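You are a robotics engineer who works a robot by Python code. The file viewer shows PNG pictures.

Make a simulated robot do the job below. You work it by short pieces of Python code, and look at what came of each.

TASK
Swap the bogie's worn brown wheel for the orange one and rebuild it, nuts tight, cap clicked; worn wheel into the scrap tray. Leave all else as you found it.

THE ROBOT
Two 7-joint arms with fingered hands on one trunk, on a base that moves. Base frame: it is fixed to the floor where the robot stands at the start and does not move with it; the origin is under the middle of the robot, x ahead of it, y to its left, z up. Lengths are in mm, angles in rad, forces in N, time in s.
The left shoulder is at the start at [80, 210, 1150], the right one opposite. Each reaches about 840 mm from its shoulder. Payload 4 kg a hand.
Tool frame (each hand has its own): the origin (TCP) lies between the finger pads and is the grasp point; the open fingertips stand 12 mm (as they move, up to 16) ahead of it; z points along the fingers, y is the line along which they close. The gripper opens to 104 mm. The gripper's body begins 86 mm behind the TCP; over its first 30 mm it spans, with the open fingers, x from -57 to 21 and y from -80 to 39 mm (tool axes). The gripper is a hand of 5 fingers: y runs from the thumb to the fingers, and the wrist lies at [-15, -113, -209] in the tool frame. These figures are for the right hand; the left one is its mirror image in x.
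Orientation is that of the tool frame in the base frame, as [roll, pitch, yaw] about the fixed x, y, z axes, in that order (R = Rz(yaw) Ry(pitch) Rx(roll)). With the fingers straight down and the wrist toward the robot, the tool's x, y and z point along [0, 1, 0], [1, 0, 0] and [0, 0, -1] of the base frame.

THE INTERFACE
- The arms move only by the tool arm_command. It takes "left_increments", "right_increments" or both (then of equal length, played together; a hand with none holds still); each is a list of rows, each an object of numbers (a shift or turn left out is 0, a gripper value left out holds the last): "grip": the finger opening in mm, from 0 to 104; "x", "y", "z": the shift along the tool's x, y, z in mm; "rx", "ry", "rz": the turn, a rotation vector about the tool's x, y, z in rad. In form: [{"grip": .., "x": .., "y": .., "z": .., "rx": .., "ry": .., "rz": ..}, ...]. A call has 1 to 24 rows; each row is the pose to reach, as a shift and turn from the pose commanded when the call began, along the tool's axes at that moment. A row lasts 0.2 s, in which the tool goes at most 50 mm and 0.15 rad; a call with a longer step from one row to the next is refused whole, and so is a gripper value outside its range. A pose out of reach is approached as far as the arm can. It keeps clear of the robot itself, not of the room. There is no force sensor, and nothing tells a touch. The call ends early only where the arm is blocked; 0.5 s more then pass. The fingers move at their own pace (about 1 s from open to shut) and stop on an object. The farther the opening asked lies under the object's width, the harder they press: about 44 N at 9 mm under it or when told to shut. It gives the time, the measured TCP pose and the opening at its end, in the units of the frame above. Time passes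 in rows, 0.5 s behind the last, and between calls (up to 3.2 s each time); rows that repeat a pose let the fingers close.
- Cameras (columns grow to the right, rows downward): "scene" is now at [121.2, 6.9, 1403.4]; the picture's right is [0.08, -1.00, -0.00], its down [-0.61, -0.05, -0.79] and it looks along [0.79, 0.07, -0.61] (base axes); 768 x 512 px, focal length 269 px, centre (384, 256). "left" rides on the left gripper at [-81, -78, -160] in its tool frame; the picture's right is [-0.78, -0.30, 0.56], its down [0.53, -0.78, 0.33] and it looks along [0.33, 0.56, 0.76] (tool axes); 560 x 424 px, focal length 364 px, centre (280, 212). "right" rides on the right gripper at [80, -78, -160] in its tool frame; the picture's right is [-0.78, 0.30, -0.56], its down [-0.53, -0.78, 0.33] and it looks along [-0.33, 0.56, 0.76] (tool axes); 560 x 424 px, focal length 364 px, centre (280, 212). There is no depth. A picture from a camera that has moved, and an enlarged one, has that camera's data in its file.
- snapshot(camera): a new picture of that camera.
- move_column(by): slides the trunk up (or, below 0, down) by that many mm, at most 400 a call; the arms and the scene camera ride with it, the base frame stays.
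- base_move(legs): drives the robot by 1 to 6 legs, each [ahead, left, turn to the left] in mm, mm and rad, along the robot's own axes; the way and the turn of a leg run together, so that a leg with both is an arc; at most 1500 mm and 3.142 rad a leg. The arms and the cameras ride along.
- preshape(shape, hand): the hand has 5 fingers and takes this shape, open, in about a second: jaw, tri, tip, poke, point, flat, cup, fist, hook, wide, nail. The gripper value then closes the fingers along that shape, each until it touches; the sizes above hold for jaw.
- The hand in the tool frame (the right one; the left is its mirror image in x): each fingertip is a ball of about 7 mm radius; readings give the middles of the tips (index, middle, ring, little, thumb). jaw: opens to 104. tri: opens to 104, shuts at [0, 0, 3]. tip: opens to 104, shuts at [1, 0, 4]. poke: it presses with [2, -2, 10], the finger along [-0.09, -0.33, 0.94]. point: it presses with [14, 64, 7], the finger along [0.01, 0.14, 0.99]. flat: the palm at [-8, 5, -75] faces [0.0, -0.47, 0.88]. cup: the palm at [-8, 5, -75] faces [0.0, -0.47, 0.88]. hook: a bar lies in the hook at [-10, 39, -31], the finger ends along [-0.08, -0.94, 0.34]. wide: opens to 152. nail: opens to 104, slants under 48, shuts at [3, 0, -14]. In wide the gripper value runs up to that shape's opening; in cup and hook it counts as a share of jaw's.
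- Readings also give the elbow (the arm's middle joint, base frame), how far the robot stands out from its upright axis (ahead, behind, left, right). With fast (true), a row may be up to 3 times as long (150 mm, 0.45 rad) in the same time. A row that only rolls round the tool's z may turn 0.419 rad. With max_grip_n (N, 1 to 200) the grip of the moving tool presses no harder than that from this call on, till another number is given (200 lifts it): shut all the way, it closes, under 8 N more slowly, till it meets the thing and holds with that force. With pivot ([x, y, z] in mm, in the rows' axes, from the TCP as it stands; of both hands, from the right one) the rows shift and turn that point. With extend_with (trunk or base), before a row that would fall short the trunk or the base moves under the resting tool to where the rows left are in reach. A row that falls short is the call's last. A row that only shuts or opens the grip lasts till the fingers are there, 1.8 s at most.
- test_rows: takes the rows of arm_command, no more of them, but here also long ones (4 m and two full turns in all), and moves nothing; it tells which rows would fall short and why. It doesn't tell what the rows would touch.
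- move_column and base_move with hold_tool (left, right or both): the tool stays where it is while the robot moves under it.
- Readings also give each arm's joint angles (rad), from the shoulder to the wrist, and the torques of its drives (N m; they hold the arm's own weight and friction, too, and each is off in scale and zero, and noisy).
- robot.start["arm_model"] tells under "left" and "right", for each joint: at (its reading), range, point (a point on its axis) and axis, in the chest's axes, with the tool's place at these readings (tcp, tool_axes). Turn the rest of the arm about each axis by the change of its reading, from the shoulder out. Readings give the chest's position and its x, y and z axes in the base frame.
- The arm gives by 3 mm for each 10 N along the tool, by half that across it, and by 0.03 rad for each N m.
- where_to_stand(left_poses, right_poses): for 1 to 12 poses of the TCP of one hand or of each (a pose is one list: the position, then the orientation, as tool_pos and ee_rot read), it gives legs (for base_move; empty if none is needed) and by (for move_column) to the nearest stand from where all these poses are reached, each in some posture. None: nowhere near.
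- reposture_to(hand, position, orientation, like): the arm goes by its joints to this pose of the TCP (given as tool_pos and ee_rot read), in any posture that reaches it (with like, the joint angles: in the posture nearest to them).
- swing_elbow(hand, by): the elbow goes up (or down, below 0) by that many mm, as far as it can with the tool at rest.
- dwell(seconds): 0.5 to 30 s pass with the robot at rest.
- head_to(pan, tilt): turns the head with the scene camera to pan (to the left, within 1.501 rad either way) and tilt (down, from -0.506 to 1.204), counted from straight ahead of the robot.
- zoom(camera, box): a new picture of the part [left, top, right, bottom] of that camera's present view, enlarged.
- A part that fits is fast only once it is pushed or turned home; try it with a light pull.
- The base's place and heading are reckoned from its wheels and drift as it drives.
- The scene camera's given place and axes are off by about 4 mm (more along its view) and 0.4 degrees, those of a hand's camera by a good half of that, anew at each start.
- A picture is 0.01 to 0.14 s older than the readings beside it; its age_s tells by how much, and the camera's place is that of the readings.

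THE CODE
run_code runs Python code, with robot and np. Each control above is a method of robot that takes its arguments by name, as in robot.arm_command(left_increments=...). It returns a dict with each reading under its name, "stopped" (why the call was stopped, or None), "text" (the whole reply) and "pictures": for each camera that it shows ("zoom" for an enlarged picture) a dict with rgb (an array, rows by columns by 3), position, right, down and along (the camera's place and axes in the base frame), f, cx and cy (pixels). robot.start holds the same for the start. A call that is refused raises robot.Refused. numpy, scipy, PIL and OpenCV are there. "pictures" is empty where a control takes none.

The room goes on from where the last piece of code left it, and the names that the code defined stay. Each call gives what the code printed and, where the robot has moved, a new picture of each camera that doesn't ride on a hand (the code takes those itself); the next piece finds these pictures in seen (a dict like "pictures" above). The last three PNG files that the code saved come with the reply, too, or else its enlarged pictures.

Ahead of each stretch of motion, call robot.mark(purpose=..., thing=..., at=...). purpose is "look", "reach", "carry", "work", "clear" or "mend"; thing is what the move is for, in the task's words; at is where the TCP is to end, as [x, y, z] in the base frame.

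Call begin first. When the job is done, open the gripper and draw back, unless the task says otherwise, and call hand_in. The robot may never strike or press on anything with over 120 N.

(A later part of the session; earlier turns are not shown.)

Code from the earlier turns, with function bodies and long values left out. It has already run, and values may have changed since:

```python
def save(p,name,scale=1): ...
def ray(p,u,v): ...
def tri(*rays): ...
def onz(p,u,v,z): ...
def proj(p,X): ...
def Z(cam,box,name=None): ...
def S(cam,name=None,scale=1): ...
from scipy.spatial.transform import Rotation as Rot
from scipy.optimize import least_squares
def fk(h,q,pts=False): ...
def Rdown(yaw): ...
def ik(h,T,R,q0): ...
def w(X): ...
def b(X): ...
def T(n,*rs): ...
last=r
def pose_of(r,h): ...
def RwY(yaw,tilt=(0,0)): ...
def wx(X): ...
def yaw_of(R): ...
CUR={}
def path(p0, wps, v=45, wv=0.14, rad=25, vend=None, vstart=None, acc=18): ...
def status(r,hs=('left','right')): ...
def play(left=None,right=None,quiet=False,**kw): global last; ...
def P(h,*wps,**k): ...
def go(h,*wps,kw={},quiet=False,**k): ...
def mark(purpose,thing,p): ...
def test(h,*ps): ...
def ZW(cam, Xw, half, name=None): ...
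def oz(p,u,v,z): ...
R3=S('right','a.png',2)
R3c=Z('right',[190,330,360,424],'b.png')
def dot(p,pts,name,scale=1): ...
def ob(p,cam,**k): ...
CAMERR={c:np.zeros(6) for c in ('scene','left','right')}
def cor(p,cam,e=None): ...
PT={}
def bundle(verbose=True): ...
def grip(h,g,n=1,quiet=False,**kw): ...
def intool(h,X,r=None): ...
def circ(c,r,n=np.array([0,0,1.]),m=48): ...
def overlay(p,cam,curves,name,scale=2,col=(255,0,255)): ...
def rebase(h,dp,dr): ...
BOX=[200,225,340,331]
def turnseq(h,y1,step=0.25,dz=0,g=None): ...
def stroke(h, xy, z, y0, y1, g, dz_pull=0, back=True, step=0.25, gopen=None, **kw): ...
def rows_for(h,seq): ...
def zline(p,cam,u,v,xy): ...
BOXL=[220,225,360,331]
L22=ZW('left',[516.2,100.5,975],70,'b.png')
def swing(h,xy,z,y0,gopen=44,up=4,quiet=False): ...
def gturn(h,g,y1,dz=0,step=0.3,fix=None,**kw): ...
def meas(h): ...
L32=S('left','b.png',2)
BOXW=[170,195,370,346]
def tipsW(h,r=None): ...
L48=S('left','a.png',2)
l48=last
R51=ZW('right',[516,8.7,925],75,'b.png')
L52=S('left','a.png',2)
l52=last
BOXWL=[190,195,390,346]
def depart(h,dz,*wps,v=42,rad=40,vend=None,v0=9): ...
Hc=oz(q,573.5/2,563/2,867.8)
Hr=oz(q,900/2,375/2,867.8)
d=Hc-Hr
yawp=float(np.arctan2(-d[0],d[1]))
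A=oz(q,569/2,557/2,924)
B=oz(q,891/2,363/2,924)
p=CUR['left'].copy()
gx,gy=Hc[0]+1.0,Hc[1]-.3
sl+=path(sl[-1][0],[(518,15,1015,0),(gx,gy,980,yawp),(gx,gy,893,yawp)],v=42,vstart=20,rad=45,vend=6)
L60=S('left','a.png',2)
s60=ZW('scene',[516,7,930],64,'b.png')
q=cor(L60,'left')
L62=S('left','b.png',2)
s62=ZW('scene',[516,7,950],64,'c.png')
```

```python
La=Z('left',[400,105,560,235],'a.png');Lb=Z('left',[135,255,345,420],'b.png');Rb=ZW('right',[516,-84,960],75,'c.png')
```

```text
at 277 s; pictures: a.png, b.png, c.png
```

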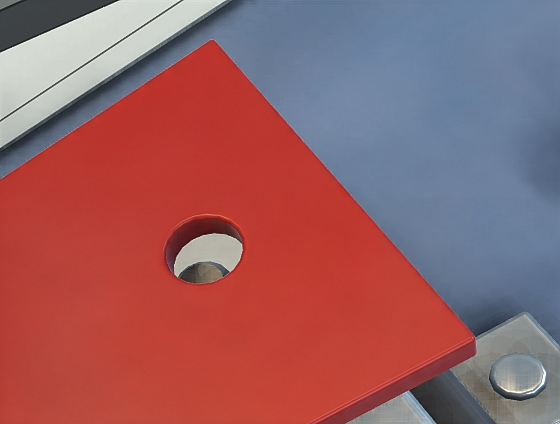

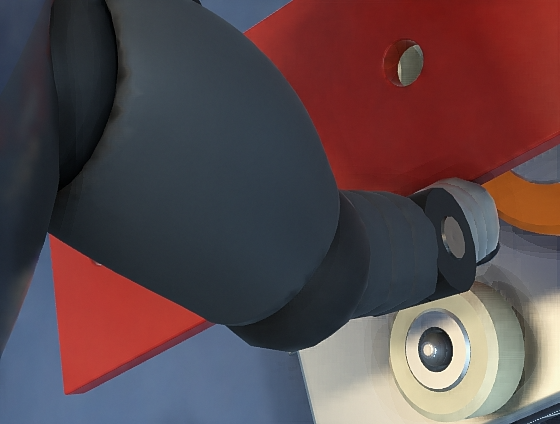

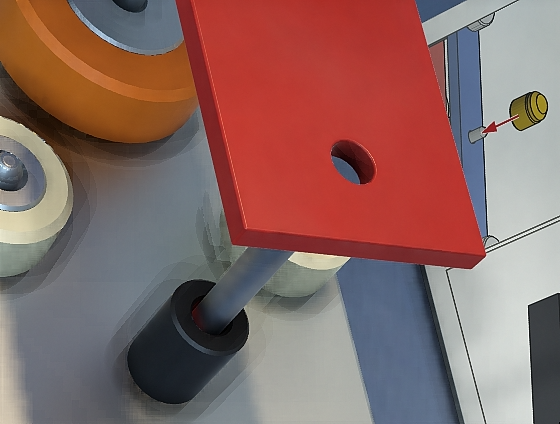

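```python
ob(s60,'scene',FLpin=(244,350),FRpin=(519,372),Lnut=(156,165),Rnut=(629,200),Cpost=(390,186),Lbolt=(70,327),Rbolt=(702,378))
ob(L32,'left',FLpin=(604/2,781/2),FRpin=(905/2,643/2));ob(L22,'left',FLpin=(279,56));ob(R3c,'right',FRpin=(111,343));ob(R3,'right',FLpin=(206/2,610/2))
ob(Lb,'left',FLpin=(430,349));ob(La,'left',Rbolt=(518,376));ob(R51,'right',Cpost=(423,171))
bundle(False);print({k:PT[k].round(1) for k in ('FLpin','FRpin','Lnut','Cpost','Rnut','Lbolt','Rbolt')})
def fitplate(obs,marks,W_,z0,L_=110.1,S_=92.4):
    M={'HL':(0,S_,0),'HC':(0,0,0),'HR':(0,-S_,0),'FL':(-W_/2,L_,0),'FR':(-W_/2,-L_,0),'BL':(W_/2,L_,0),'BR':(W_/2,-L_,0)}
    cams=['scene','left','right']
    def f(x,show=False):
        R=Rot.from_rotvec(x[3:6]).as_matrix();res=[]
        for p,c,n,u,v in obs+marks:
            i=cams.index(c);q=cor(p,c,CAMERR[c]+x[6+6*i:12+6*i])
            Y=b(x[:3]+R@np.array(M[n])) if n in M else b(PT[n]);dist=(Y-q['position'])@q['along']
            e=(proj(q,Y)-[u,v])*dist/p['f'];res+=list(e/max(.25,1.2*dist/p['f']))
            if show:print(c,n,e.round(1),end='; ')
        res+=list((x[6:].reshape(3,6)/[.8,.8,.8,.003,.003,.003]).ravel())
        return np.array(res)
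    s=least_squares(f,np.r_[516,8.7,z0,np.zeros(21)],x_scale='jac');f(s.x,True);x=s.x;R=Rot.from_rotvec(x[3:6]).as_matrix()
    print('\nrot',x[3:6].round(4))
    for n,k in (('HL','Lnut'),('HC','Cpost'),('HR','Rnut')): print(n,(x[:3]+R@np.array(M[n])).round(1),'off',(x[:3]+R@np.array(M[n])-PT[k]).round(1))
    return x[:6]
o=[(La,'left','HR',204.5,249),(La,'left','BR',213,40),(La,'left','FR',475,336),(Lb,'left','HC',403,63),(Lb,'left','FL',66,393),
   (s62,'scene','HR',636,215),(s62,'scene','FR',690,283),(s62,'scene','BR',678,162),(s62,'scene','FL',99,236),
   (Rb,'right','HR',354,162),(Rb,'right','FR',246,230),(Rb,'right','BR',486,254)]
m=[(La,'left','Rbolt',518,376),(Lb,'left','FLpin',430,349),(L62,'left','FRpin',898/2,641/2),(s62,'scene','Lbolt',69,356),(s62,'scene','Rbolt',701,407),(s62,'scene','FLpin',242,379),(s62,'scene','FRpin',517,402),(Rb,'right','FRpin',8,160)]
x=fitplate(o,m,56,987)
print(proj(cor(La,'left'),b(PT['Rnut'])))
```

```text
cost 104.32924771243171
{'FLpin': array([476.2,  62.8, 915.3]), 'FRpin': array([475.9, -45.2, 914.4]), 'Lnut': array([516.4, 101. , 975.4]), 'Cpost': array([516.2,   8.6, 973. ]), 'Rnut': array([516. , -83.7, 974.5]), 'Lbolt': array([516.1, 145.7, 858.7]), 'Rbolt': array([ 515.1, -128.8,  857.2])}
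left HR [0.  0.1]; left BR [-0.2  0. ]; left FR [-0.1  0.2]; left HC [ 0.4 -0.3]; left FL [-0.   0.2]; scene HR [0.3 0.2]; scene FR [ 0.3 -0.3]; scene BR [-0.3 -0.6]; scene FL [ 0.1 -0.2]; right HR [-0.2  0. ]; right FR [-0.2 -0.3]; right BR [0.2 0.2]; left Rbolt [ 0.1 -0.1]; left FLpin [-0.2  0. ]; left FRpin [-0.7 -0.2]; scene Lbolt [-0.  -0.2]; scene Rbolt [-0.4  0. ]; scene FLpin [0.2 0.5]; scene FRpin [-0.2  0.5]; right FRpin [0.  0.1]; 
rot [ 0.0006  0.006  -0.0104]
HL [516.5  98.8 985.8] off [ 0.1 -2.2 10.4]
HC [515.6   6.4 985.7] off [-0.7 -2.2 12.7]
HR [514.6 -86.  985.7] off [-1.4 -2.3 11.2]
[193.93136821 280.25768804]
at 277 s; pictures: none, as the robot has not moved
```

```python
go('left',(517.7,10.6,984,0.008),v=3)
La=Z('left',[400,105,560,235],'a.png');Lb=Z('left',[135,255,345,420],'b.png');s63=ZW('scene',[516,7,950],64,'c.png')
```

```text
left at [516.8  10.7 984.4] yaw 0.004 err [-0.9  0.1  0.4] [ 0.001  0.005 -0.004] grip 46.0 tips [-8.7, 31.9, 3.6] [7.3, 32.7, 4.4] [-0.3, -33.2, 3.7] 
   q [0.316, 1.374, -1.58, 1.672, 0.742, -1.452, 1.393] tq [1.51, 13.7, 6.95, 2.51, -0.9, 0.33, 0.0]
t 277.8 stopped None chest [   5.8    1.7 1245.8]
at 278 s; pictures: scene, a.png, b.png, c.png
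```

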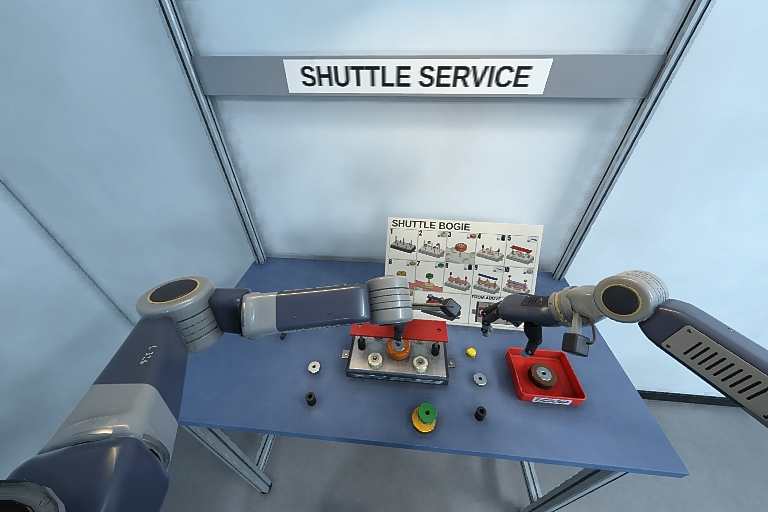

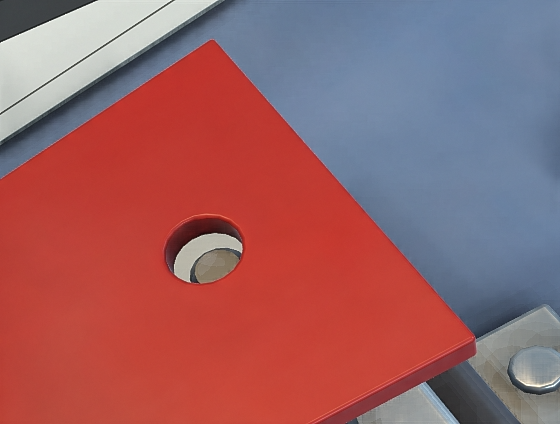

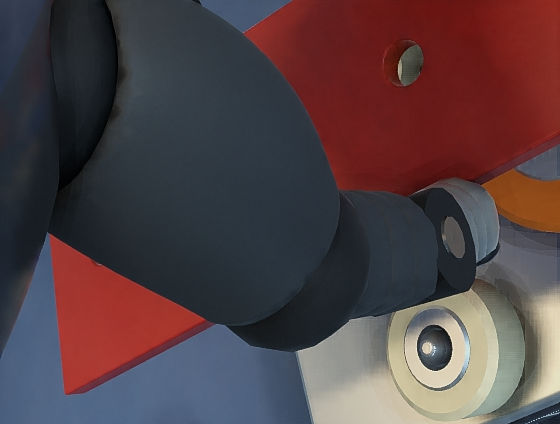

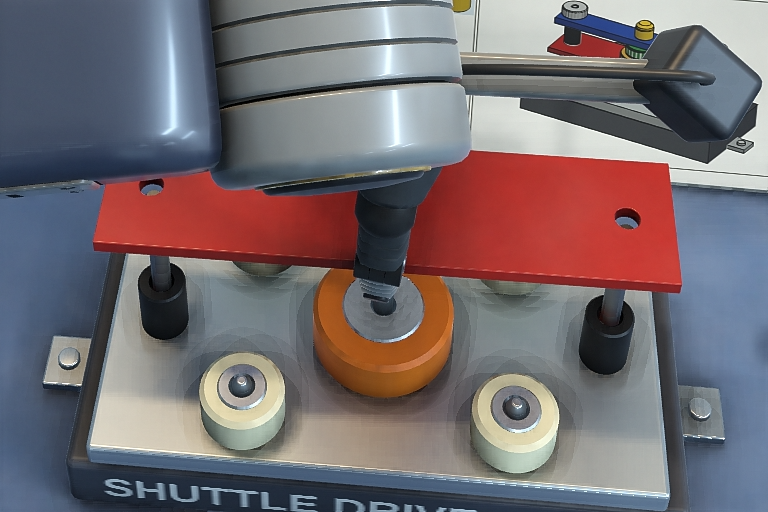

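```python
q=cor(La,'left');print('R hole-stud',oz(q,204.5,249,982.3)-oz(q,218,268,974.5))
sa=ZW('scene',[516,101,980],11,'a.png');sb=ZW('scene',[516,-84,980],11,'b.png')
```

```text
R hole-stud [-0.19  0.48  7.8 ]
at 278 s; pictures: a.png, b.png
```

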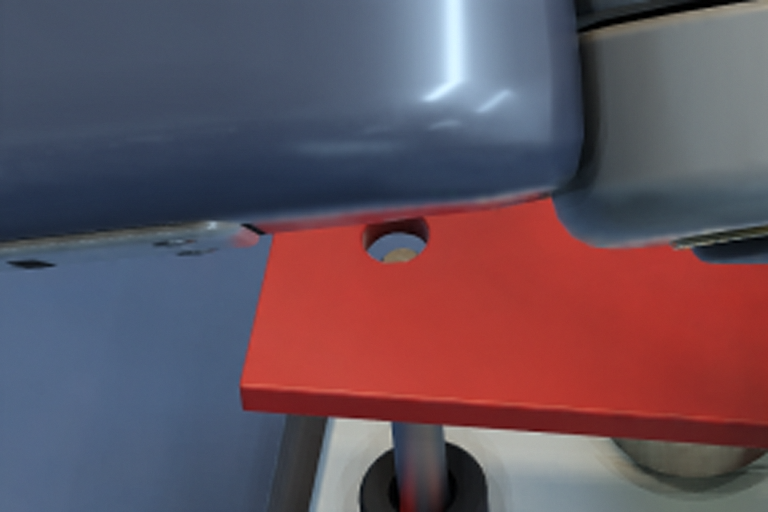

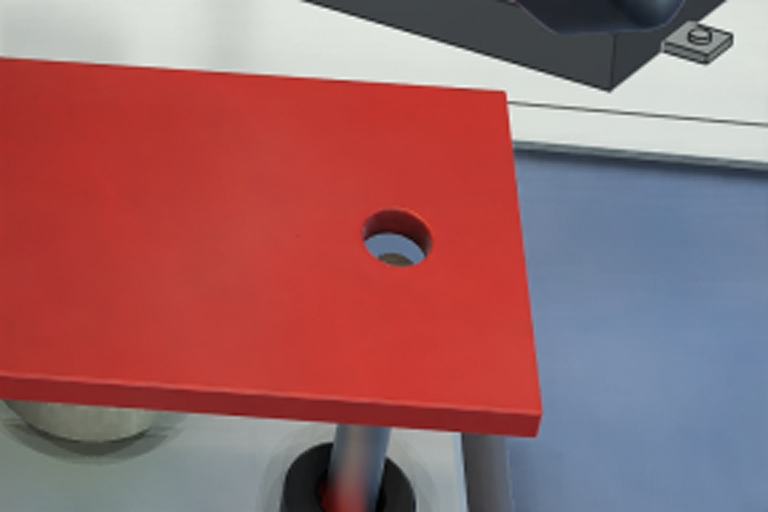

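```python
mark('carry','red plate',(517.6,10.2,926))
go('left',(517.6,10.2,970,0.008),v=3)
L64=S('left','a.png',2)
```

```text
left at [516.3  10.7 968.6] yaw 0.004 err [-1.3  0.5 -1.4] [ 0.001  0.005 -0.004] grip 46.0 tips [-8.7, 31.9, 3.6] [7.3, 32.7, 4.4] [-1.1, -33.5, 3.2] 
   q [0.318, 1.344, -1.602, 1.662, 0.709, -1.429, 1.4] tq [0.99, 13.67, 6.55, 2.6, -0.93, 0.41, -0.04]
t 279.1 stopped None chest [   5.8    1.7 1245.8]
at 279 s; pictures: scene, a.png
```

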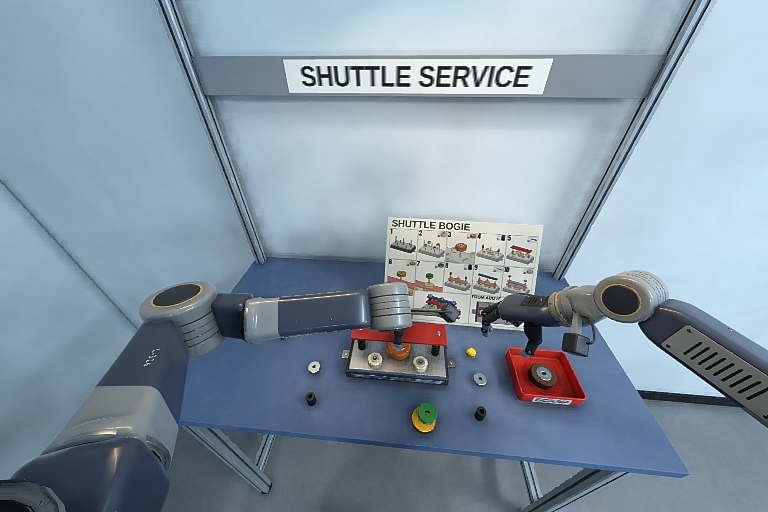

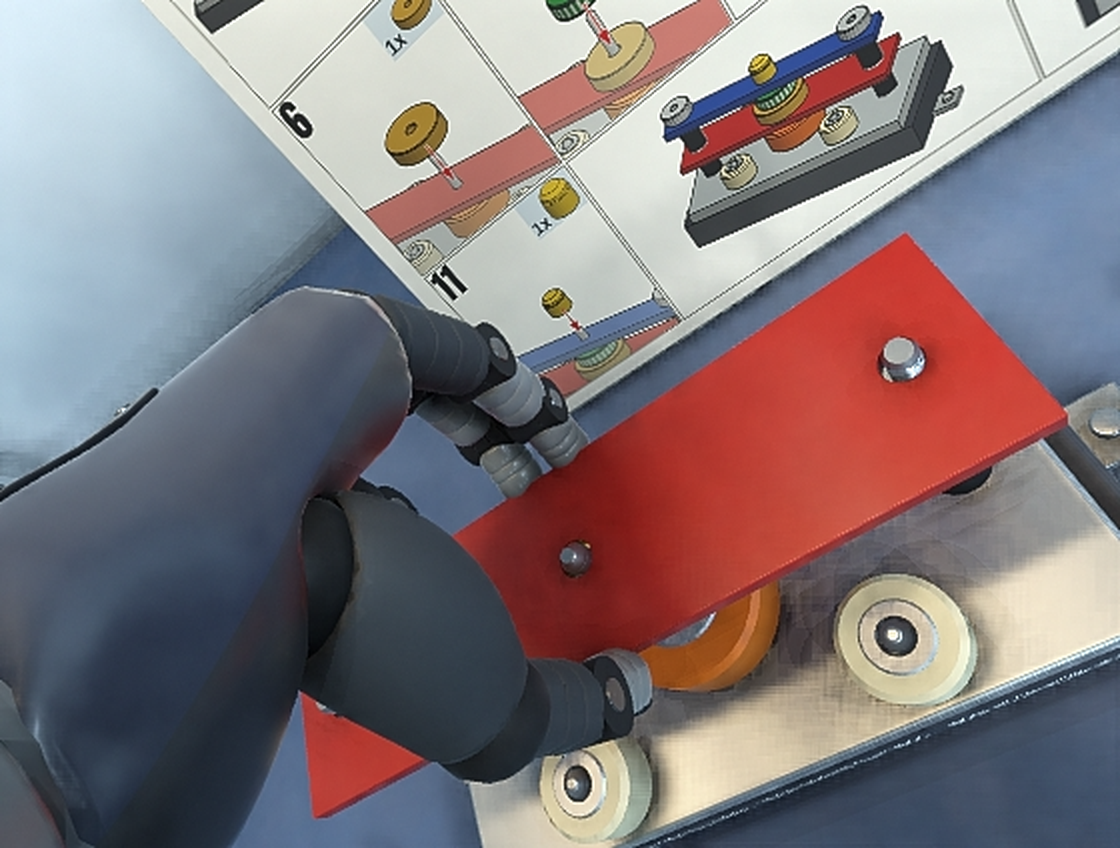

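```python
go('left',(517.6,10.0,926,0.008),v=10,vend=3)
mark('clear','red plate',(517.6,10,1000))
grip('left',68,quiet=True)
L65=S('left','a.png')
test('left',(517.6,10,1000,0),(382,-61,1000,-0.3),(382,-61,873,-0.3))
mark('reach','green disc',(382,-61,900))
sl=P('left',(517.6,10,990,0.008),v=20,vstart=4,vend=18,acc=8)
sl+=path(sl[-1][0],[(515,9,1008,0,54),(382.5,-61,990,-0.3),(382.5,-61,900,-0.3)],v=38,vstart=18,rad=40,vend=6)
play(left=sl)
L66=ZW('left',[381,-60,870],80,'b.png');s66=ZW('scene',[516,7,930],64,'c.png')
```

```text
left at [517.1   9.5 926.3] yaw 0.010 err [-0.5 -0.5  0.3] [ 0.001 -0.005  0.002] grip 46.9 tips [-8.7, 30.6, 3.9] [8.9, 31.4, 3.9] [-0.1, -33.9, 2.9] 
   q [0.311, 1.285, -1.691, 1.621, 0.625, -1.358, 1.457] tq [1.05, 13.36, 5.48, 2.42, -0.51, 0.17, -0.1]
t 280.6 stopped None chest [4.5000e+00 1.1000e+00 1.2439e+03]
every row is in reach
left fingertips at the last pose, as now bent (base frame): [[867.0, -100.0, 869.0], [869.0, -82.0, 869.0], [825.0, -60.0, 930.0], [824.0, -48.0, 936.0], [785.0, -79.0, 870.0]]
left at [380.6 -61.6 899.7] yaw -0.296 err [-1.9 -0.6 -0.3] [ 0.004 -0.002  0.004] grip 53.2 tips [-9.4, 33.5, 3.7] [8.6, 33.8, 4.0] [-0.2, -34.1, 2.6] 
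   q [0.147, 1.204, -1.847, 1.862, 0.478, -1.419, 1.6] tq [1.32, 11.5, 5.23, 3.8, -0.65, 0.12, -0.06]
t 285.1 stopped None chest [   4.9    1.3 1245.7]
at 285 s; pictures: scene, a.png, b.png, c.png
```

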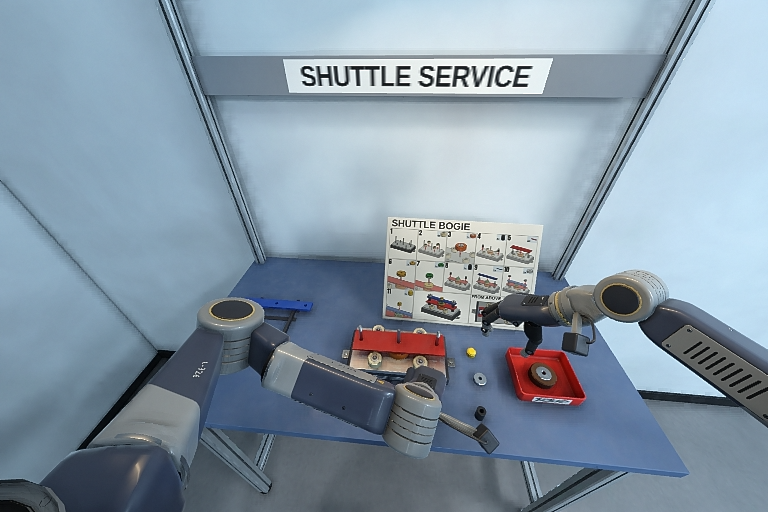

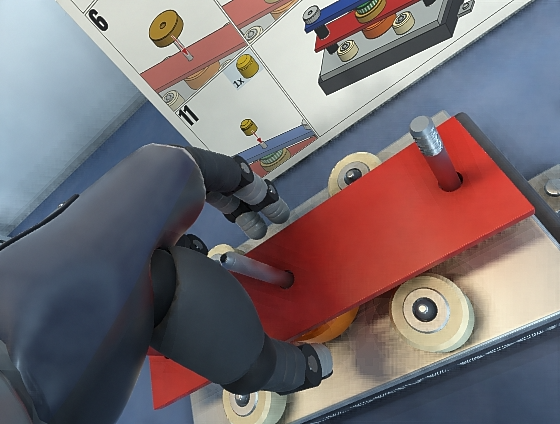

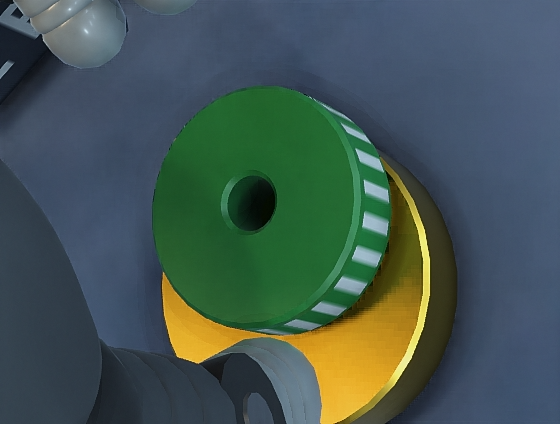

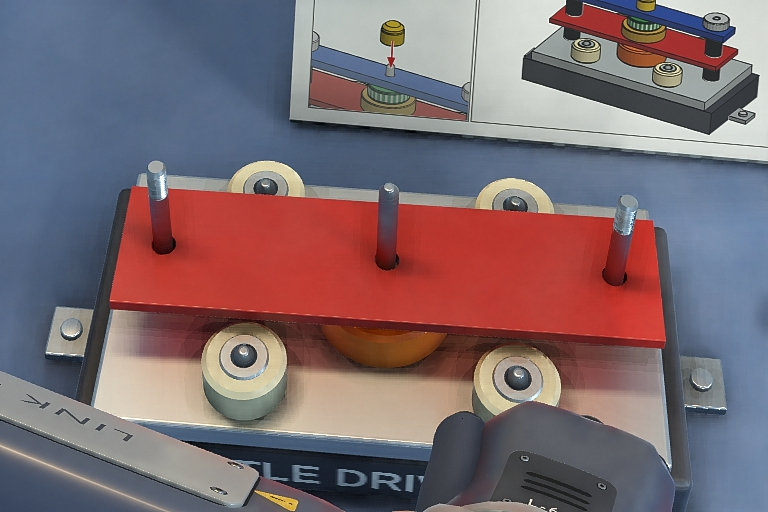

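```python
X=oz(cor(L66,'left'),249,202,873.4);print(X,intool('left',X))
tgt=X[:2]-(meas('left')[:2]-CUR['left'][:2])*.8
go('left',(*tgt,873.8,-0.3),v=10)
grip('left',26.5,max_grip_n=16)
L67=Z('left',BOXL,'a.png');l67=last
mark('carry','green disc',(450,200,1005))
go('left',(*tgt,886,-0.3),v=5,vstart=3)
L68=Z('left',BOXL,'b.png')
```

```text
[383.31 -58.91 873.4 ] [ 3.29  1.74 26.31]
left at [384.3 -58.  874.4] yaw -0.296 err [-0.5  0.4  0.6] [ 0.004 -0.002  0.004] grip 53.2 tips [-9.4, 33.5, 3.7] [8.6, 33.8, 4.0] [0.6, -34.9, 3.5] 
   q [0.161, 1.169, -1.908, 1.819, 0.424, -1.358, 1.621] tq [1.25, 11.08, 5.38, 3.24, -0.55, 0.02, -0.17]
t 286.1 stopped None chest [   4.9    1.4 1245.8]
left at [383.3 -59.1 873.6] yaw -0.296 err [-1.5 -0.7 -0.2] [ 0.004 -0.002  0.004] grip 35.4 tips [-8.8, 25.1, 4.0] [9.1, 23.4, 2.8] [-0.1, -23.7, 2.1] 
   q [0.161, 1.169, -1.906, 1.82, 0.428, -1.36, 1.62] tq [0.89, 11.07, 5.3, 3.44, -0.53, 0.13, -0.12]
t 287.4 stopped None chest [   4.8    1.5 1245.8]
left at [383.1 -59.  887. ] yaw -0.296 err [-1.7 -0.6  1. ] [ 0.004 -0.002  0.004] grip 32.5 tips [-8.8, 25.1, 4.0] [9.8, 23.0, 4.5] [0.2, -22.6, 3.4] 
   q [0.162, 1.185, -1.88, 1.843, 0.449, -1.386, 1.609] tq [0.81, 11.91, 5.34, 3.88, -0.66, 0.09, -0.12]
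t 288.4 stopped None chest [   5.     1.4 1245.8]
at 288 s; pictures: scene, a.png, b.png
```

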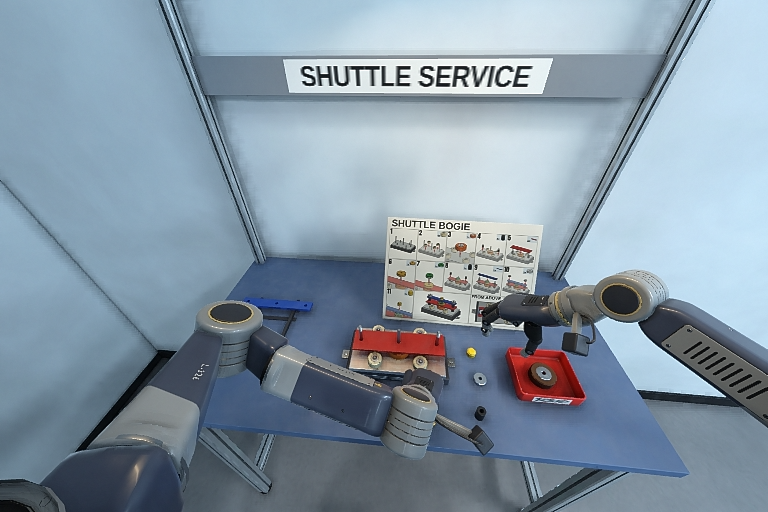

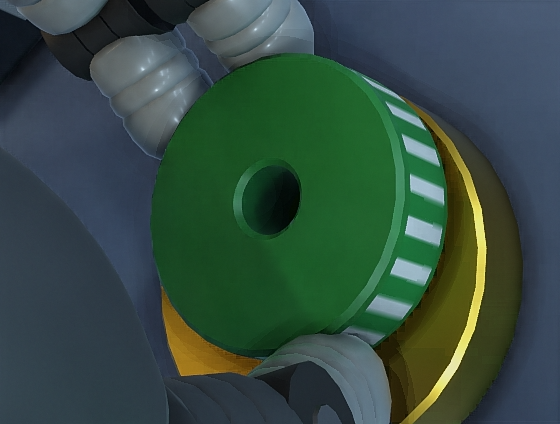

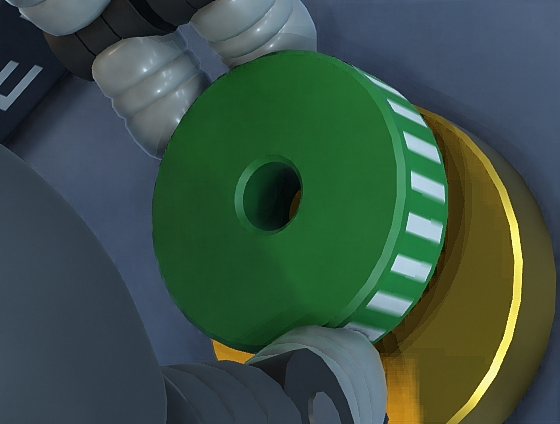

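```python
sl=P('left',(384,-55,995,-0.3),(480,228,1010,-0.9),v=42,rad=45,acc=12)
mark('reach','brass disc',(374,-54,885))
sr=[(CUR['right'].copy(),None)]*7+P('right',(374,-55,985,0.1,68),(374,-55,888,0.1),v=40,rad=40,vend=6)
play(left=sl,right=sr)
R69=ZW('right',[373,-54,860],85,'a.png');L69=Z('left',BOXL,'b.png')
```

```text
left at [ 478.8  229.  1010. ] yaw -0.901 err [-1.2  1.   0. ] [-0.004  0.004 -0.001] grip 31.3 tips [-8.8, 25.1, 4.0] [8.9, 22.0, 3.3] [0.2, -22.6, 3.4] 
   q [1.203, 1.461, -1.569, 1.74, 1.726, -0.991, -0.44] tq [0.77, 12.34, 6.73, 1.25, 0.57, 0.78, -0.05]
right at [374.8 -55.6 887. ] yaw 0.100 err [ 0.8 -0.6 -1. ] [-0.001 -0.006  0.   ] grip 67.8 tips [9.3, 40.6, 3.7] [-7.8, 40.5, 4.3] [0.1, -41.8, 3.0] 
   q [0.621, 1.1, -2.021, 2.107, 0.281, -1.466, 1.599] tq [0.15, 11.11, 3.81, 3.31, -1.35, -0.04, -0.08]
t 293.0 stopped None chest [   4.7    2.6 1244.8]
at 293 s; pictures: scene, a.png, b.png
```

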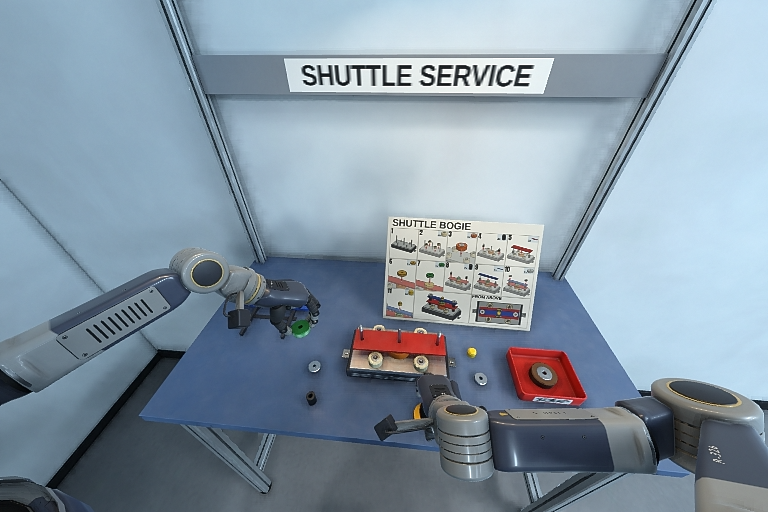

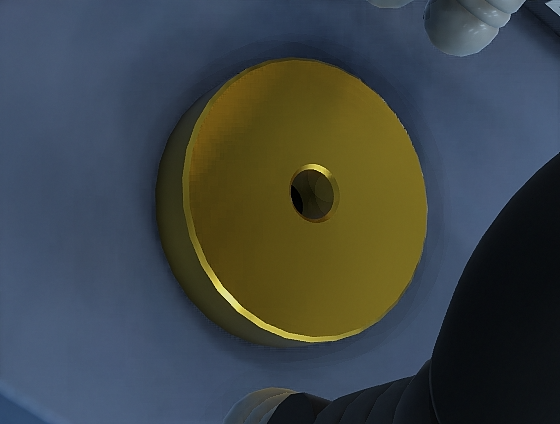

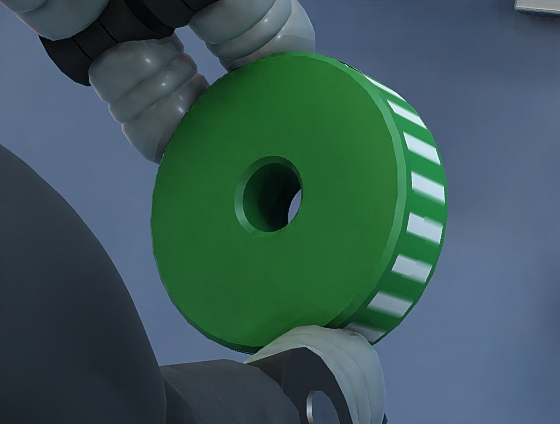

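```python
X=oz(cor(R69,'right'),315,193,861.4);print(X,intool('right',X))
tgt=X[:2]-(meas('right')[:2]-CUR['right'][:2])*.6
go('right',(*tgt,861.4,0.1),v=10)
grip('right',37,max_grip_n=30)
R70=Z('right',BOXW,'a.png');r70=last
mark('carry','brass disc',(516.6,8.2,991))
play(right=depart('right',10,(tgt[0],tgt[1],1008,0.1),(516.6,8.2,1008,0.1),(516.6,8.2,990,0.1),v=34,vend=4,v0=6,rad=30))
R71=Z('right',BOXW,'b.png');s71=ZW('scene',[516,8.7,960],32,'c.png')
```

```text
[379.18 -56.31 861.4 ] [-1.04  4.13 25.63]
right at [379.5 -55.7 862.3] yaw 0.097 err [0.8 0.2 0.9] [-0.    -0.007 -0.003] grip 68.0 tips [9.3, 40.6, 3.7] [-9.2, 40.2, 4.1] [0.1, -41.8, 3.0] 
   q [0.628, 1.072, -2.082, 2.039, 0.225, -1.398, 1.621] tq [-0.17, 9.94, 3.72, 3.68, -1.21, -0.11, -0.04]
t 294.1 stopped None chest [   4.7    2.7 1244.7]
right at [378.8 -55.5 862.3] yaw 0.100 err [0.1 0.4 0.9] [-0.002 -0.001  0.   ] grip 40.0 tips [10.5, 28.3, 3.4] [-9.4, 29.9, 4.2] [-0.2, -28.8, 3.3] 
   q [0.63, 1.073, -2.082, 2.039, 0.23, -1.396, 1.62] tq [0.0, 11.61, 4.03, 2.99, -1.36, -0.05, -0.13]
t 295.2 stopped None chest [   4.5    2.6 1244.7]
right at [516.9   8.3 991.1] yaw 0.098 err [0.3 0.1 1.1] [-0.    -0.007 -0.002] grip 41.0 tips [9.5, 27.9, 3.7] [-9.4, 29.9, 4.2] [0.3, -30.2, 2.9] 
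   q [0.304, 1.323, -1.503, 1.669, 0.709, -1.45, 1.257] tq [0.28, 16.69, 5.83, 1.99, -1.74, 0.27, -0.05]
t 298.5 stopped None chest [   5.9    3.  1244.1]
at 298 s; pictures: scene, a.png, b.png, c.png
```

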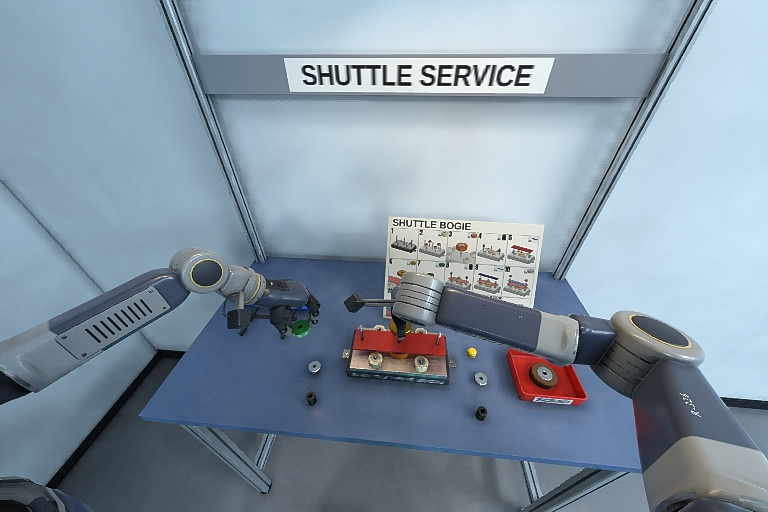

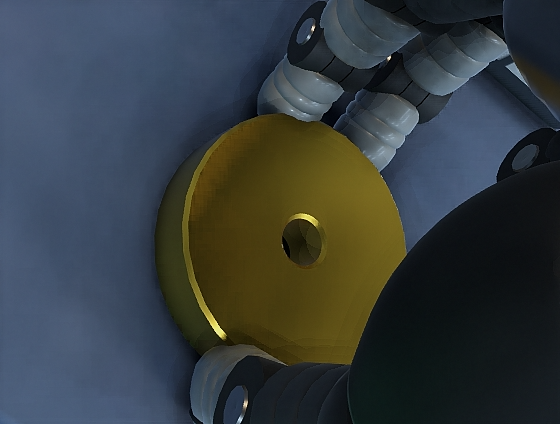

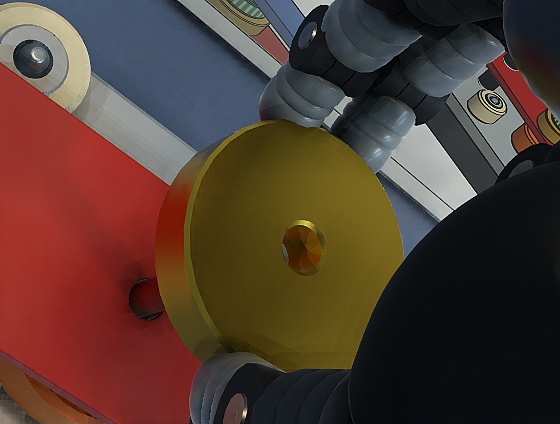

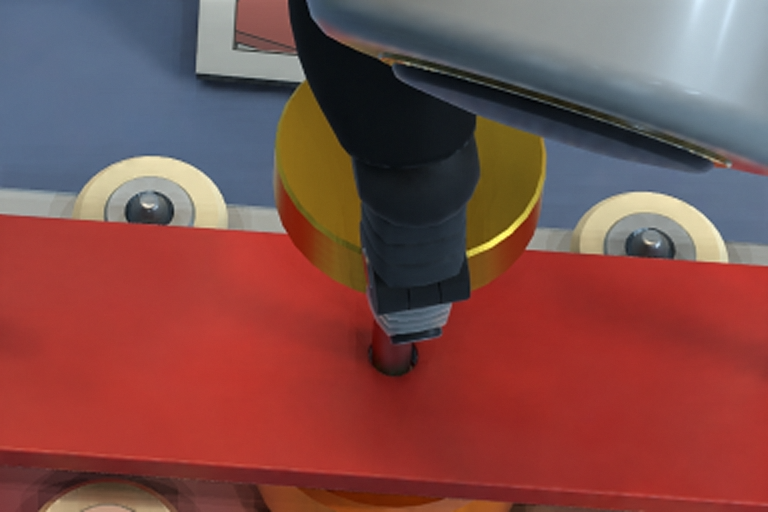

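```python
for z in (989,990,991): print(oz(cor(R71,'right'),303,248,z))
q=cor(s71,'scene');print('scene y',oz(q,411,160,989),'axle foot',oz(q,393,353,924))
print('axle foot right cam',oz(cor(R71,'right'),150,299,924))
X=oz(cor(R71,'right'),303,248,990)
cv=[circ([516.1,8.7,924],4),circ(X,5.2),circ(X-[0,0,1],25.5),circ(X-[0,0,11],25.5)]
overlay(R71,'right',cv,'a.png',scale=1);overlay(s71,'scene',cv,'b.png',scale=1)
L71=ZW('left',[516,8.7,975],60);overlay(L71,'left',cv,'c.png',scale=1)
```

```text
[516.87   5.09 989.  ]
[516.33   5.57 990.  ]
[515.8    6.04 991.  ]
scene y [515.74   6.71 989.  ] axle foot [517.35   8.18 924.  ]
axle foot right cam [515.75   6.01 924.  ]
at 298 s; pictures: a.png, b.png, c.png
```

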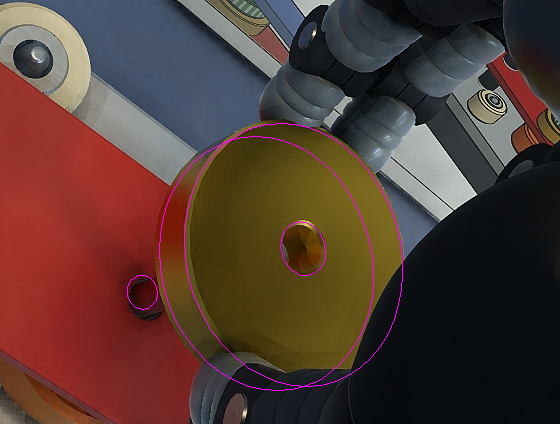

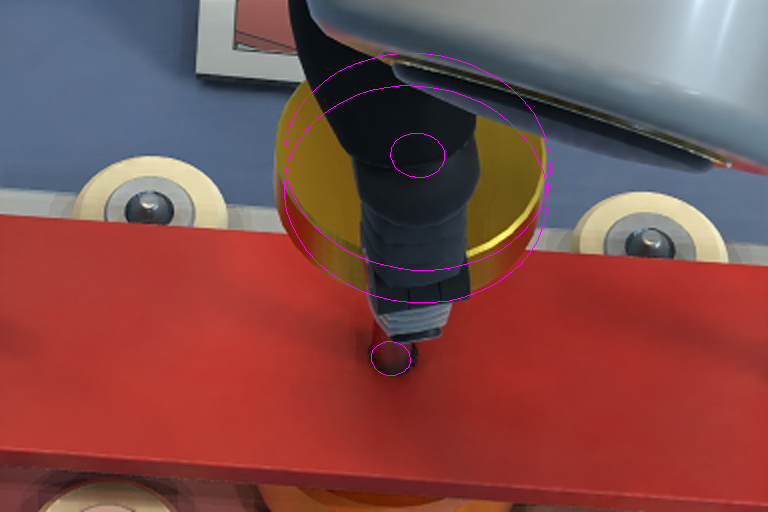

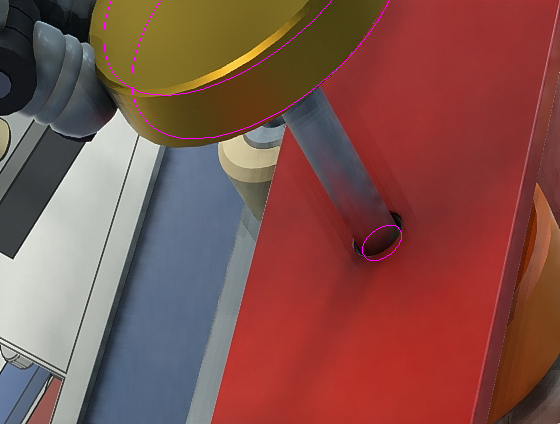

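```python
mark('carry','brass disc',(516,9.4,936))
go('right',(516.0,9.5,987.5,0.1),(516.0,9.5,972,0.1),v=4,rad=1)
R72=Z('right',BOXW,'a.png')
```

```text
right at [515.9  10.6 972.1] yaw 0.098 err [-0.1  1.1  0.1] [-0.    -0.007 -0.002] grip 40.7 tips [9.5, 27.9, 3.7] [-9.4, 29.9, 4.2] [0.3, -30.2, 2.9] 
   q [0.302, 1.285, -1.532, 1.656, 0.665, -1.422, 1.269] tq [-0.1, 17.0, 5.79, 1.64, -1.8, 0.29, -0.04]
t 299.9 stopped None chest [   5.9    3.  1244.1]
at 300 s; pictures: scene, a.png
```

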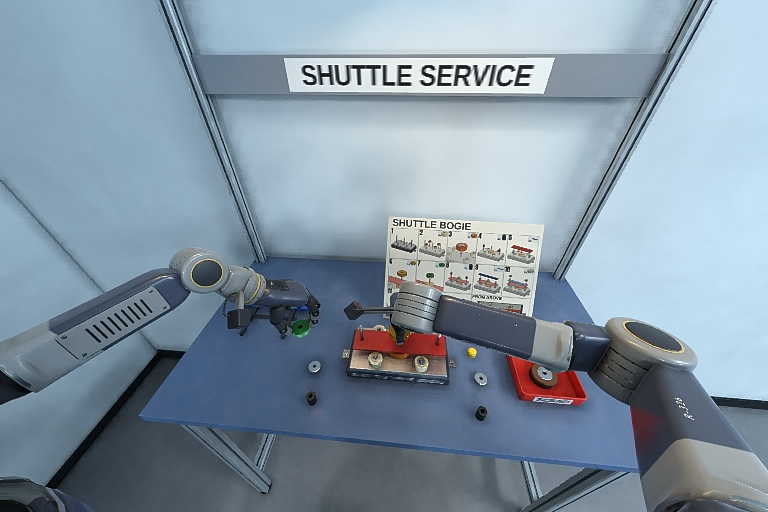

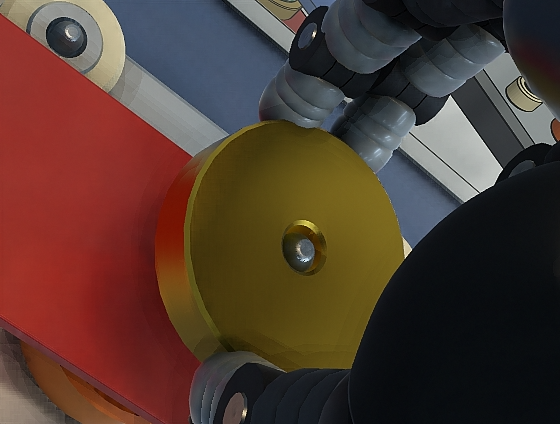

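```python
go('right',(516.2,9.2,935.8,0.1),v=10,vend=3)
mark('clear','brass disc',(516.2,9.2,995))
grip('right',66,quiet=True)
R73=Z('right',BOXW,'a.png')
mark('carry','green disc',(517,8.7,991))
sr=P('right',(516.2,9.2,990,0.1),v=18,vstart=4,vend=16,acc=7)
sr+=path(sr[-1][0],[(515,5,1008,0.1,38),(392.5,-179,1000,0.2),(392.5,-179,903,0.2)],v=42,vstart=16,rad=40,vend=6)
sl=[(CUR['left'].copy(),None)]*9+P('left',(517,8.7,1010,-0.1),(517,8.7,990,-0.1),v=36,rad=20,vend=4)
play(right=sr,left=sl)
L74=Z('left',BOXL,'b.png');s74=ZW('scene',[516,8.7,960],32,'c.png')
```

```text
right at [516.   10.3 938.4] yaw 0.098 err [-0.2  1.1  2.6] [-0.    -0.006 -0.002] grip 41.0 tips [9.5, 27.9, 3.7] [-9.4, 29.9, 4.2] [0.3, -30.2, 2.9] 
   q [0.309, 1.225, -1.604, 1.623, 0.597, -1.353, 1.299] tq [0.21, 16.31, 4.96, 1.38, -1.32, 0.06, -0.11]
t 301.1 stopped None chest [   4.8    4.2 1246. ]
left at [517.    9.9 990. ] yaw -0.099 err [-0.   1.2  0. ] [0.001 0.004 0.001] grip 31.7 tips [-8.6, 24.9, 4.0] [8.9, 22.0, 3.3] [-1.6, -22.9, 3.2] 
   q [0.346, 1.52, -1.677, 1.691, 0.874, -1.3, 1.372] tq [1.19, 13.51, 6.54, 1.69, -0.68, 0.36, -0.15]
right at [ 392.4 -179.5  902.4] yaw 0.199 err [-0.1 -0.5 -0.6] [ 0.004  0.    -0.001] grip 35.8 tips [7.9, 25.0, 3.5] [-8.9, 25.7, 4.3] [-0.7, -27.1, 2.9] 
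   q [1.325, 1.124, -2.021, 2.197, 0.438, -1.077, 0.948] tq [0.08, 9.85, 3.84, 3.82, -0.98, 0.38, -0.08]
t 307.3 stopped None chest [   5.     2.2 1240.3]
at 307 s; pictures: scene, a.png, b.png, c.png
```

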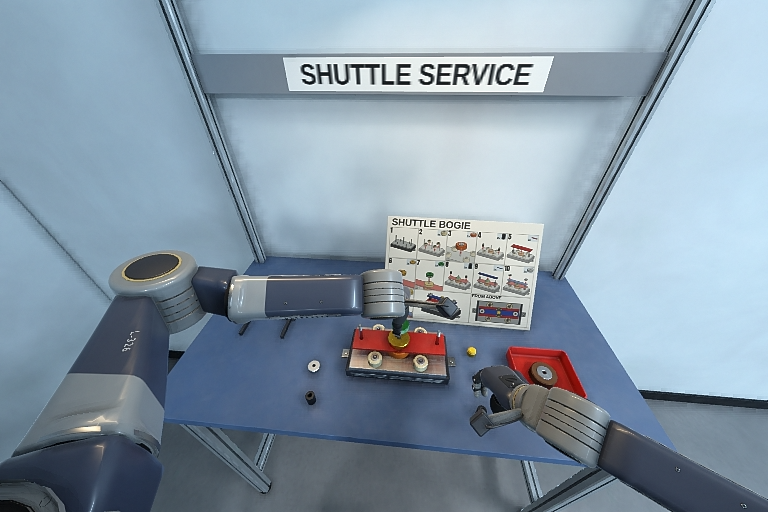

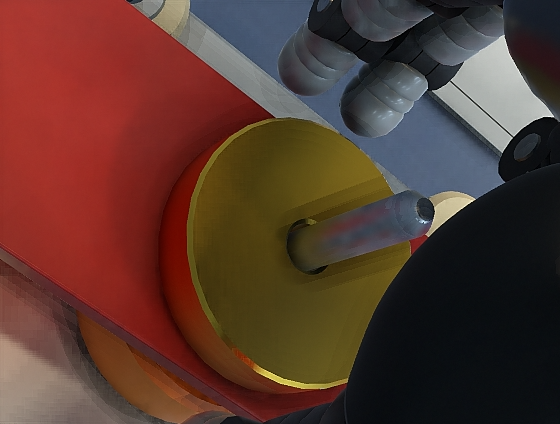

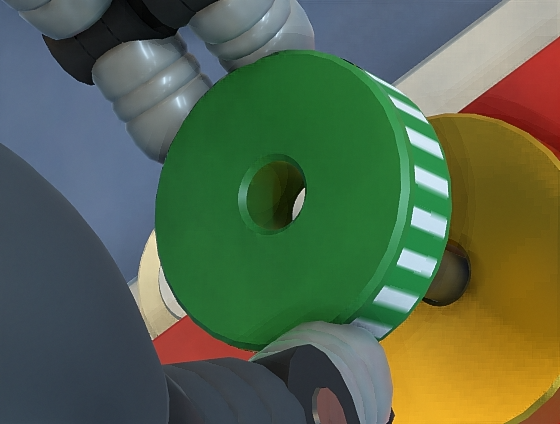

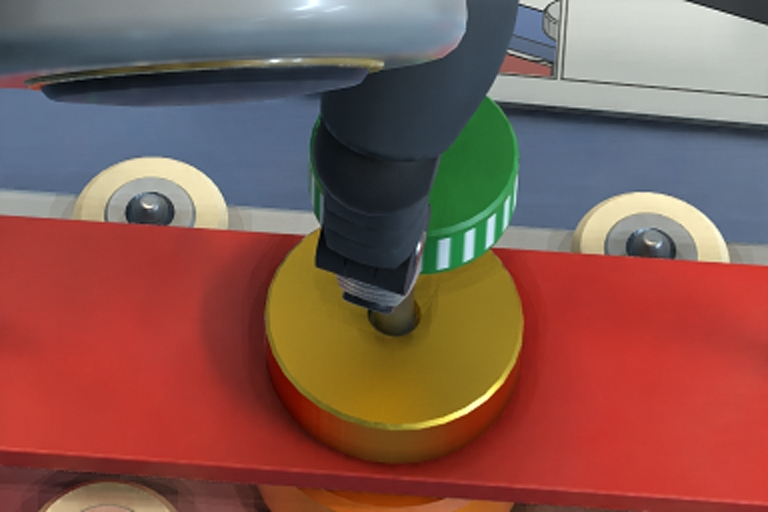

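```python
for z in (989,990,991): print(oz(cor(L74,'left'),272,194,z))
q=cor(s74,'scene');print('scene y',oz(q,415,158,989),'axle foot',oz(q,394,314,936))
print('axle foot left cam',oz(cor(L74,'left'),443,274,936))
X=oz(cor(L74,'left'),272,194,990)
cv=[circ([516.1,8.7,936],4),circ(X,5.2),circ(X-[0,0,1],19.3),circ(X-[0,0,11],19.3)]
overlay(L74,'left',cv,'a.png',scale=1);overlay(s74,'scene',cv,'b.png',scale=1)
R74=ZW('right',[392,-179,875],60,'c.png')
```

```text
[518.13   6.81 989.  ]
[517.58   6.37 990.  ]
[517.03   5.93 991.  ]
scene y [516.07   5.91 989.  ] axle foot [518.23   8.5  936.  ]
axle foot left cam [517.07   8.97 936.  ]
at 307 s; pictures: a.png, b.png, c.png
```

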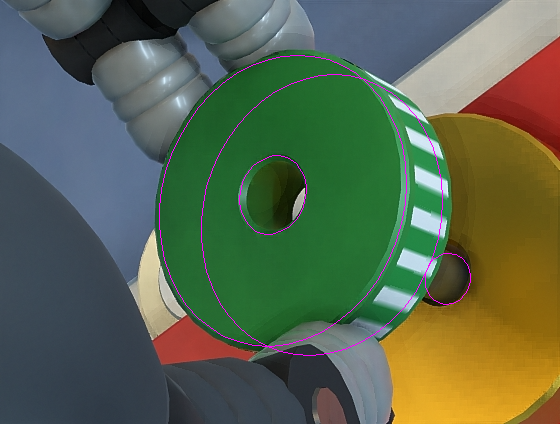

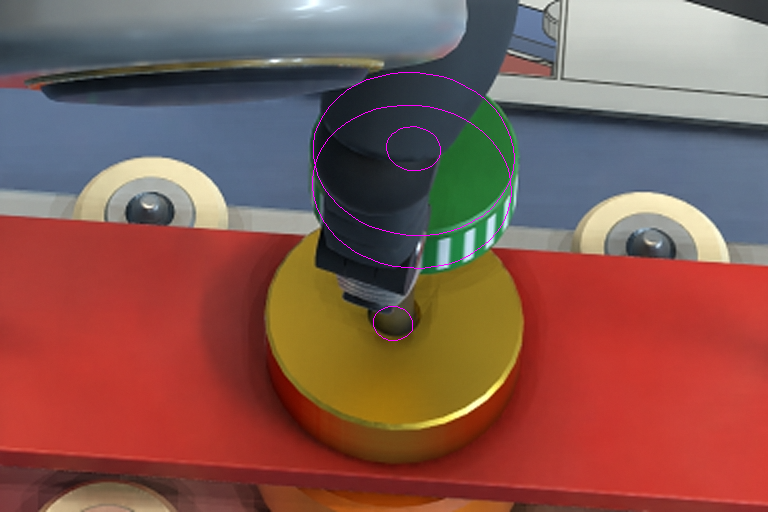

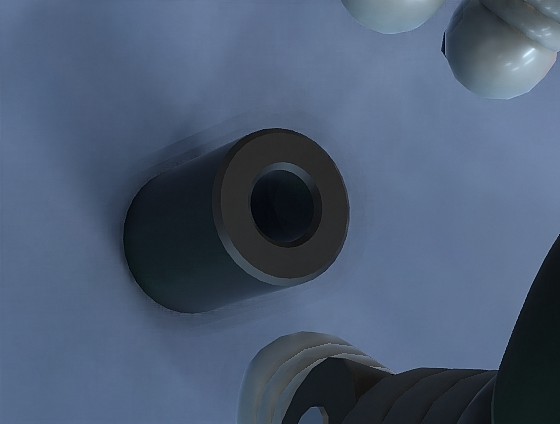

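```python
X=oz(cor(R74,'right'),285,204,877.6);print(X,intool('right',X))
tR=X[:2]-(meas('right')[:2]-CUR['right'][:2])*.6
play(left=P('left',(516.7,11.0,987,-0.1),(516.7,11.0,971,-0.1),v=4,rad=1),right=P('right',(*tR,873,0.2),v=10))
L75=Z('left',BOXL,'a.png');R75=Z('right',BOX,'b.png')
```

```text
[ 391.67 -176.55  877.6 ] [ 2.94 -0.18 24.81]
left at [516.7  10.9 970.3] yaw -0.099 err [ 0.  -0.1 -0.7] [0.001 0.004 0.001] grip 31.4 tips [-8.9, 24.2, 4.1] [8.9, 22.0, 3.3] [1.0, -23.4, 3.1] 
   q [0.347, 1.477, -1.724, 1.681, 0.819, -1.264, 1.395] tq [0.67, 13.97, 6.48, 1.57, -0.56, 0.3, -0.12]
right at [ 391.9 -175.7  873.6] yaw 0.199 err [0.2 0.6 0.6] [ 0.004  0.    -0.001] grip 35.8 tips [7.9, 25.0, 3.5] [-8.9, 25.7, 4.3] [-0.7, -27.1, 2.9] 
   q [1.34, 1.049, -2.117, 2.122, 0.321, -1.018, 0.962] tq [-0.3, 10.2, 4.0, 4.4, -0.84, 0.28, -0.07]
t 308.7 stopped None chest [   4.9    1.5 1246.2]
at 309 s; pictures: scene, a.png, b.png
```

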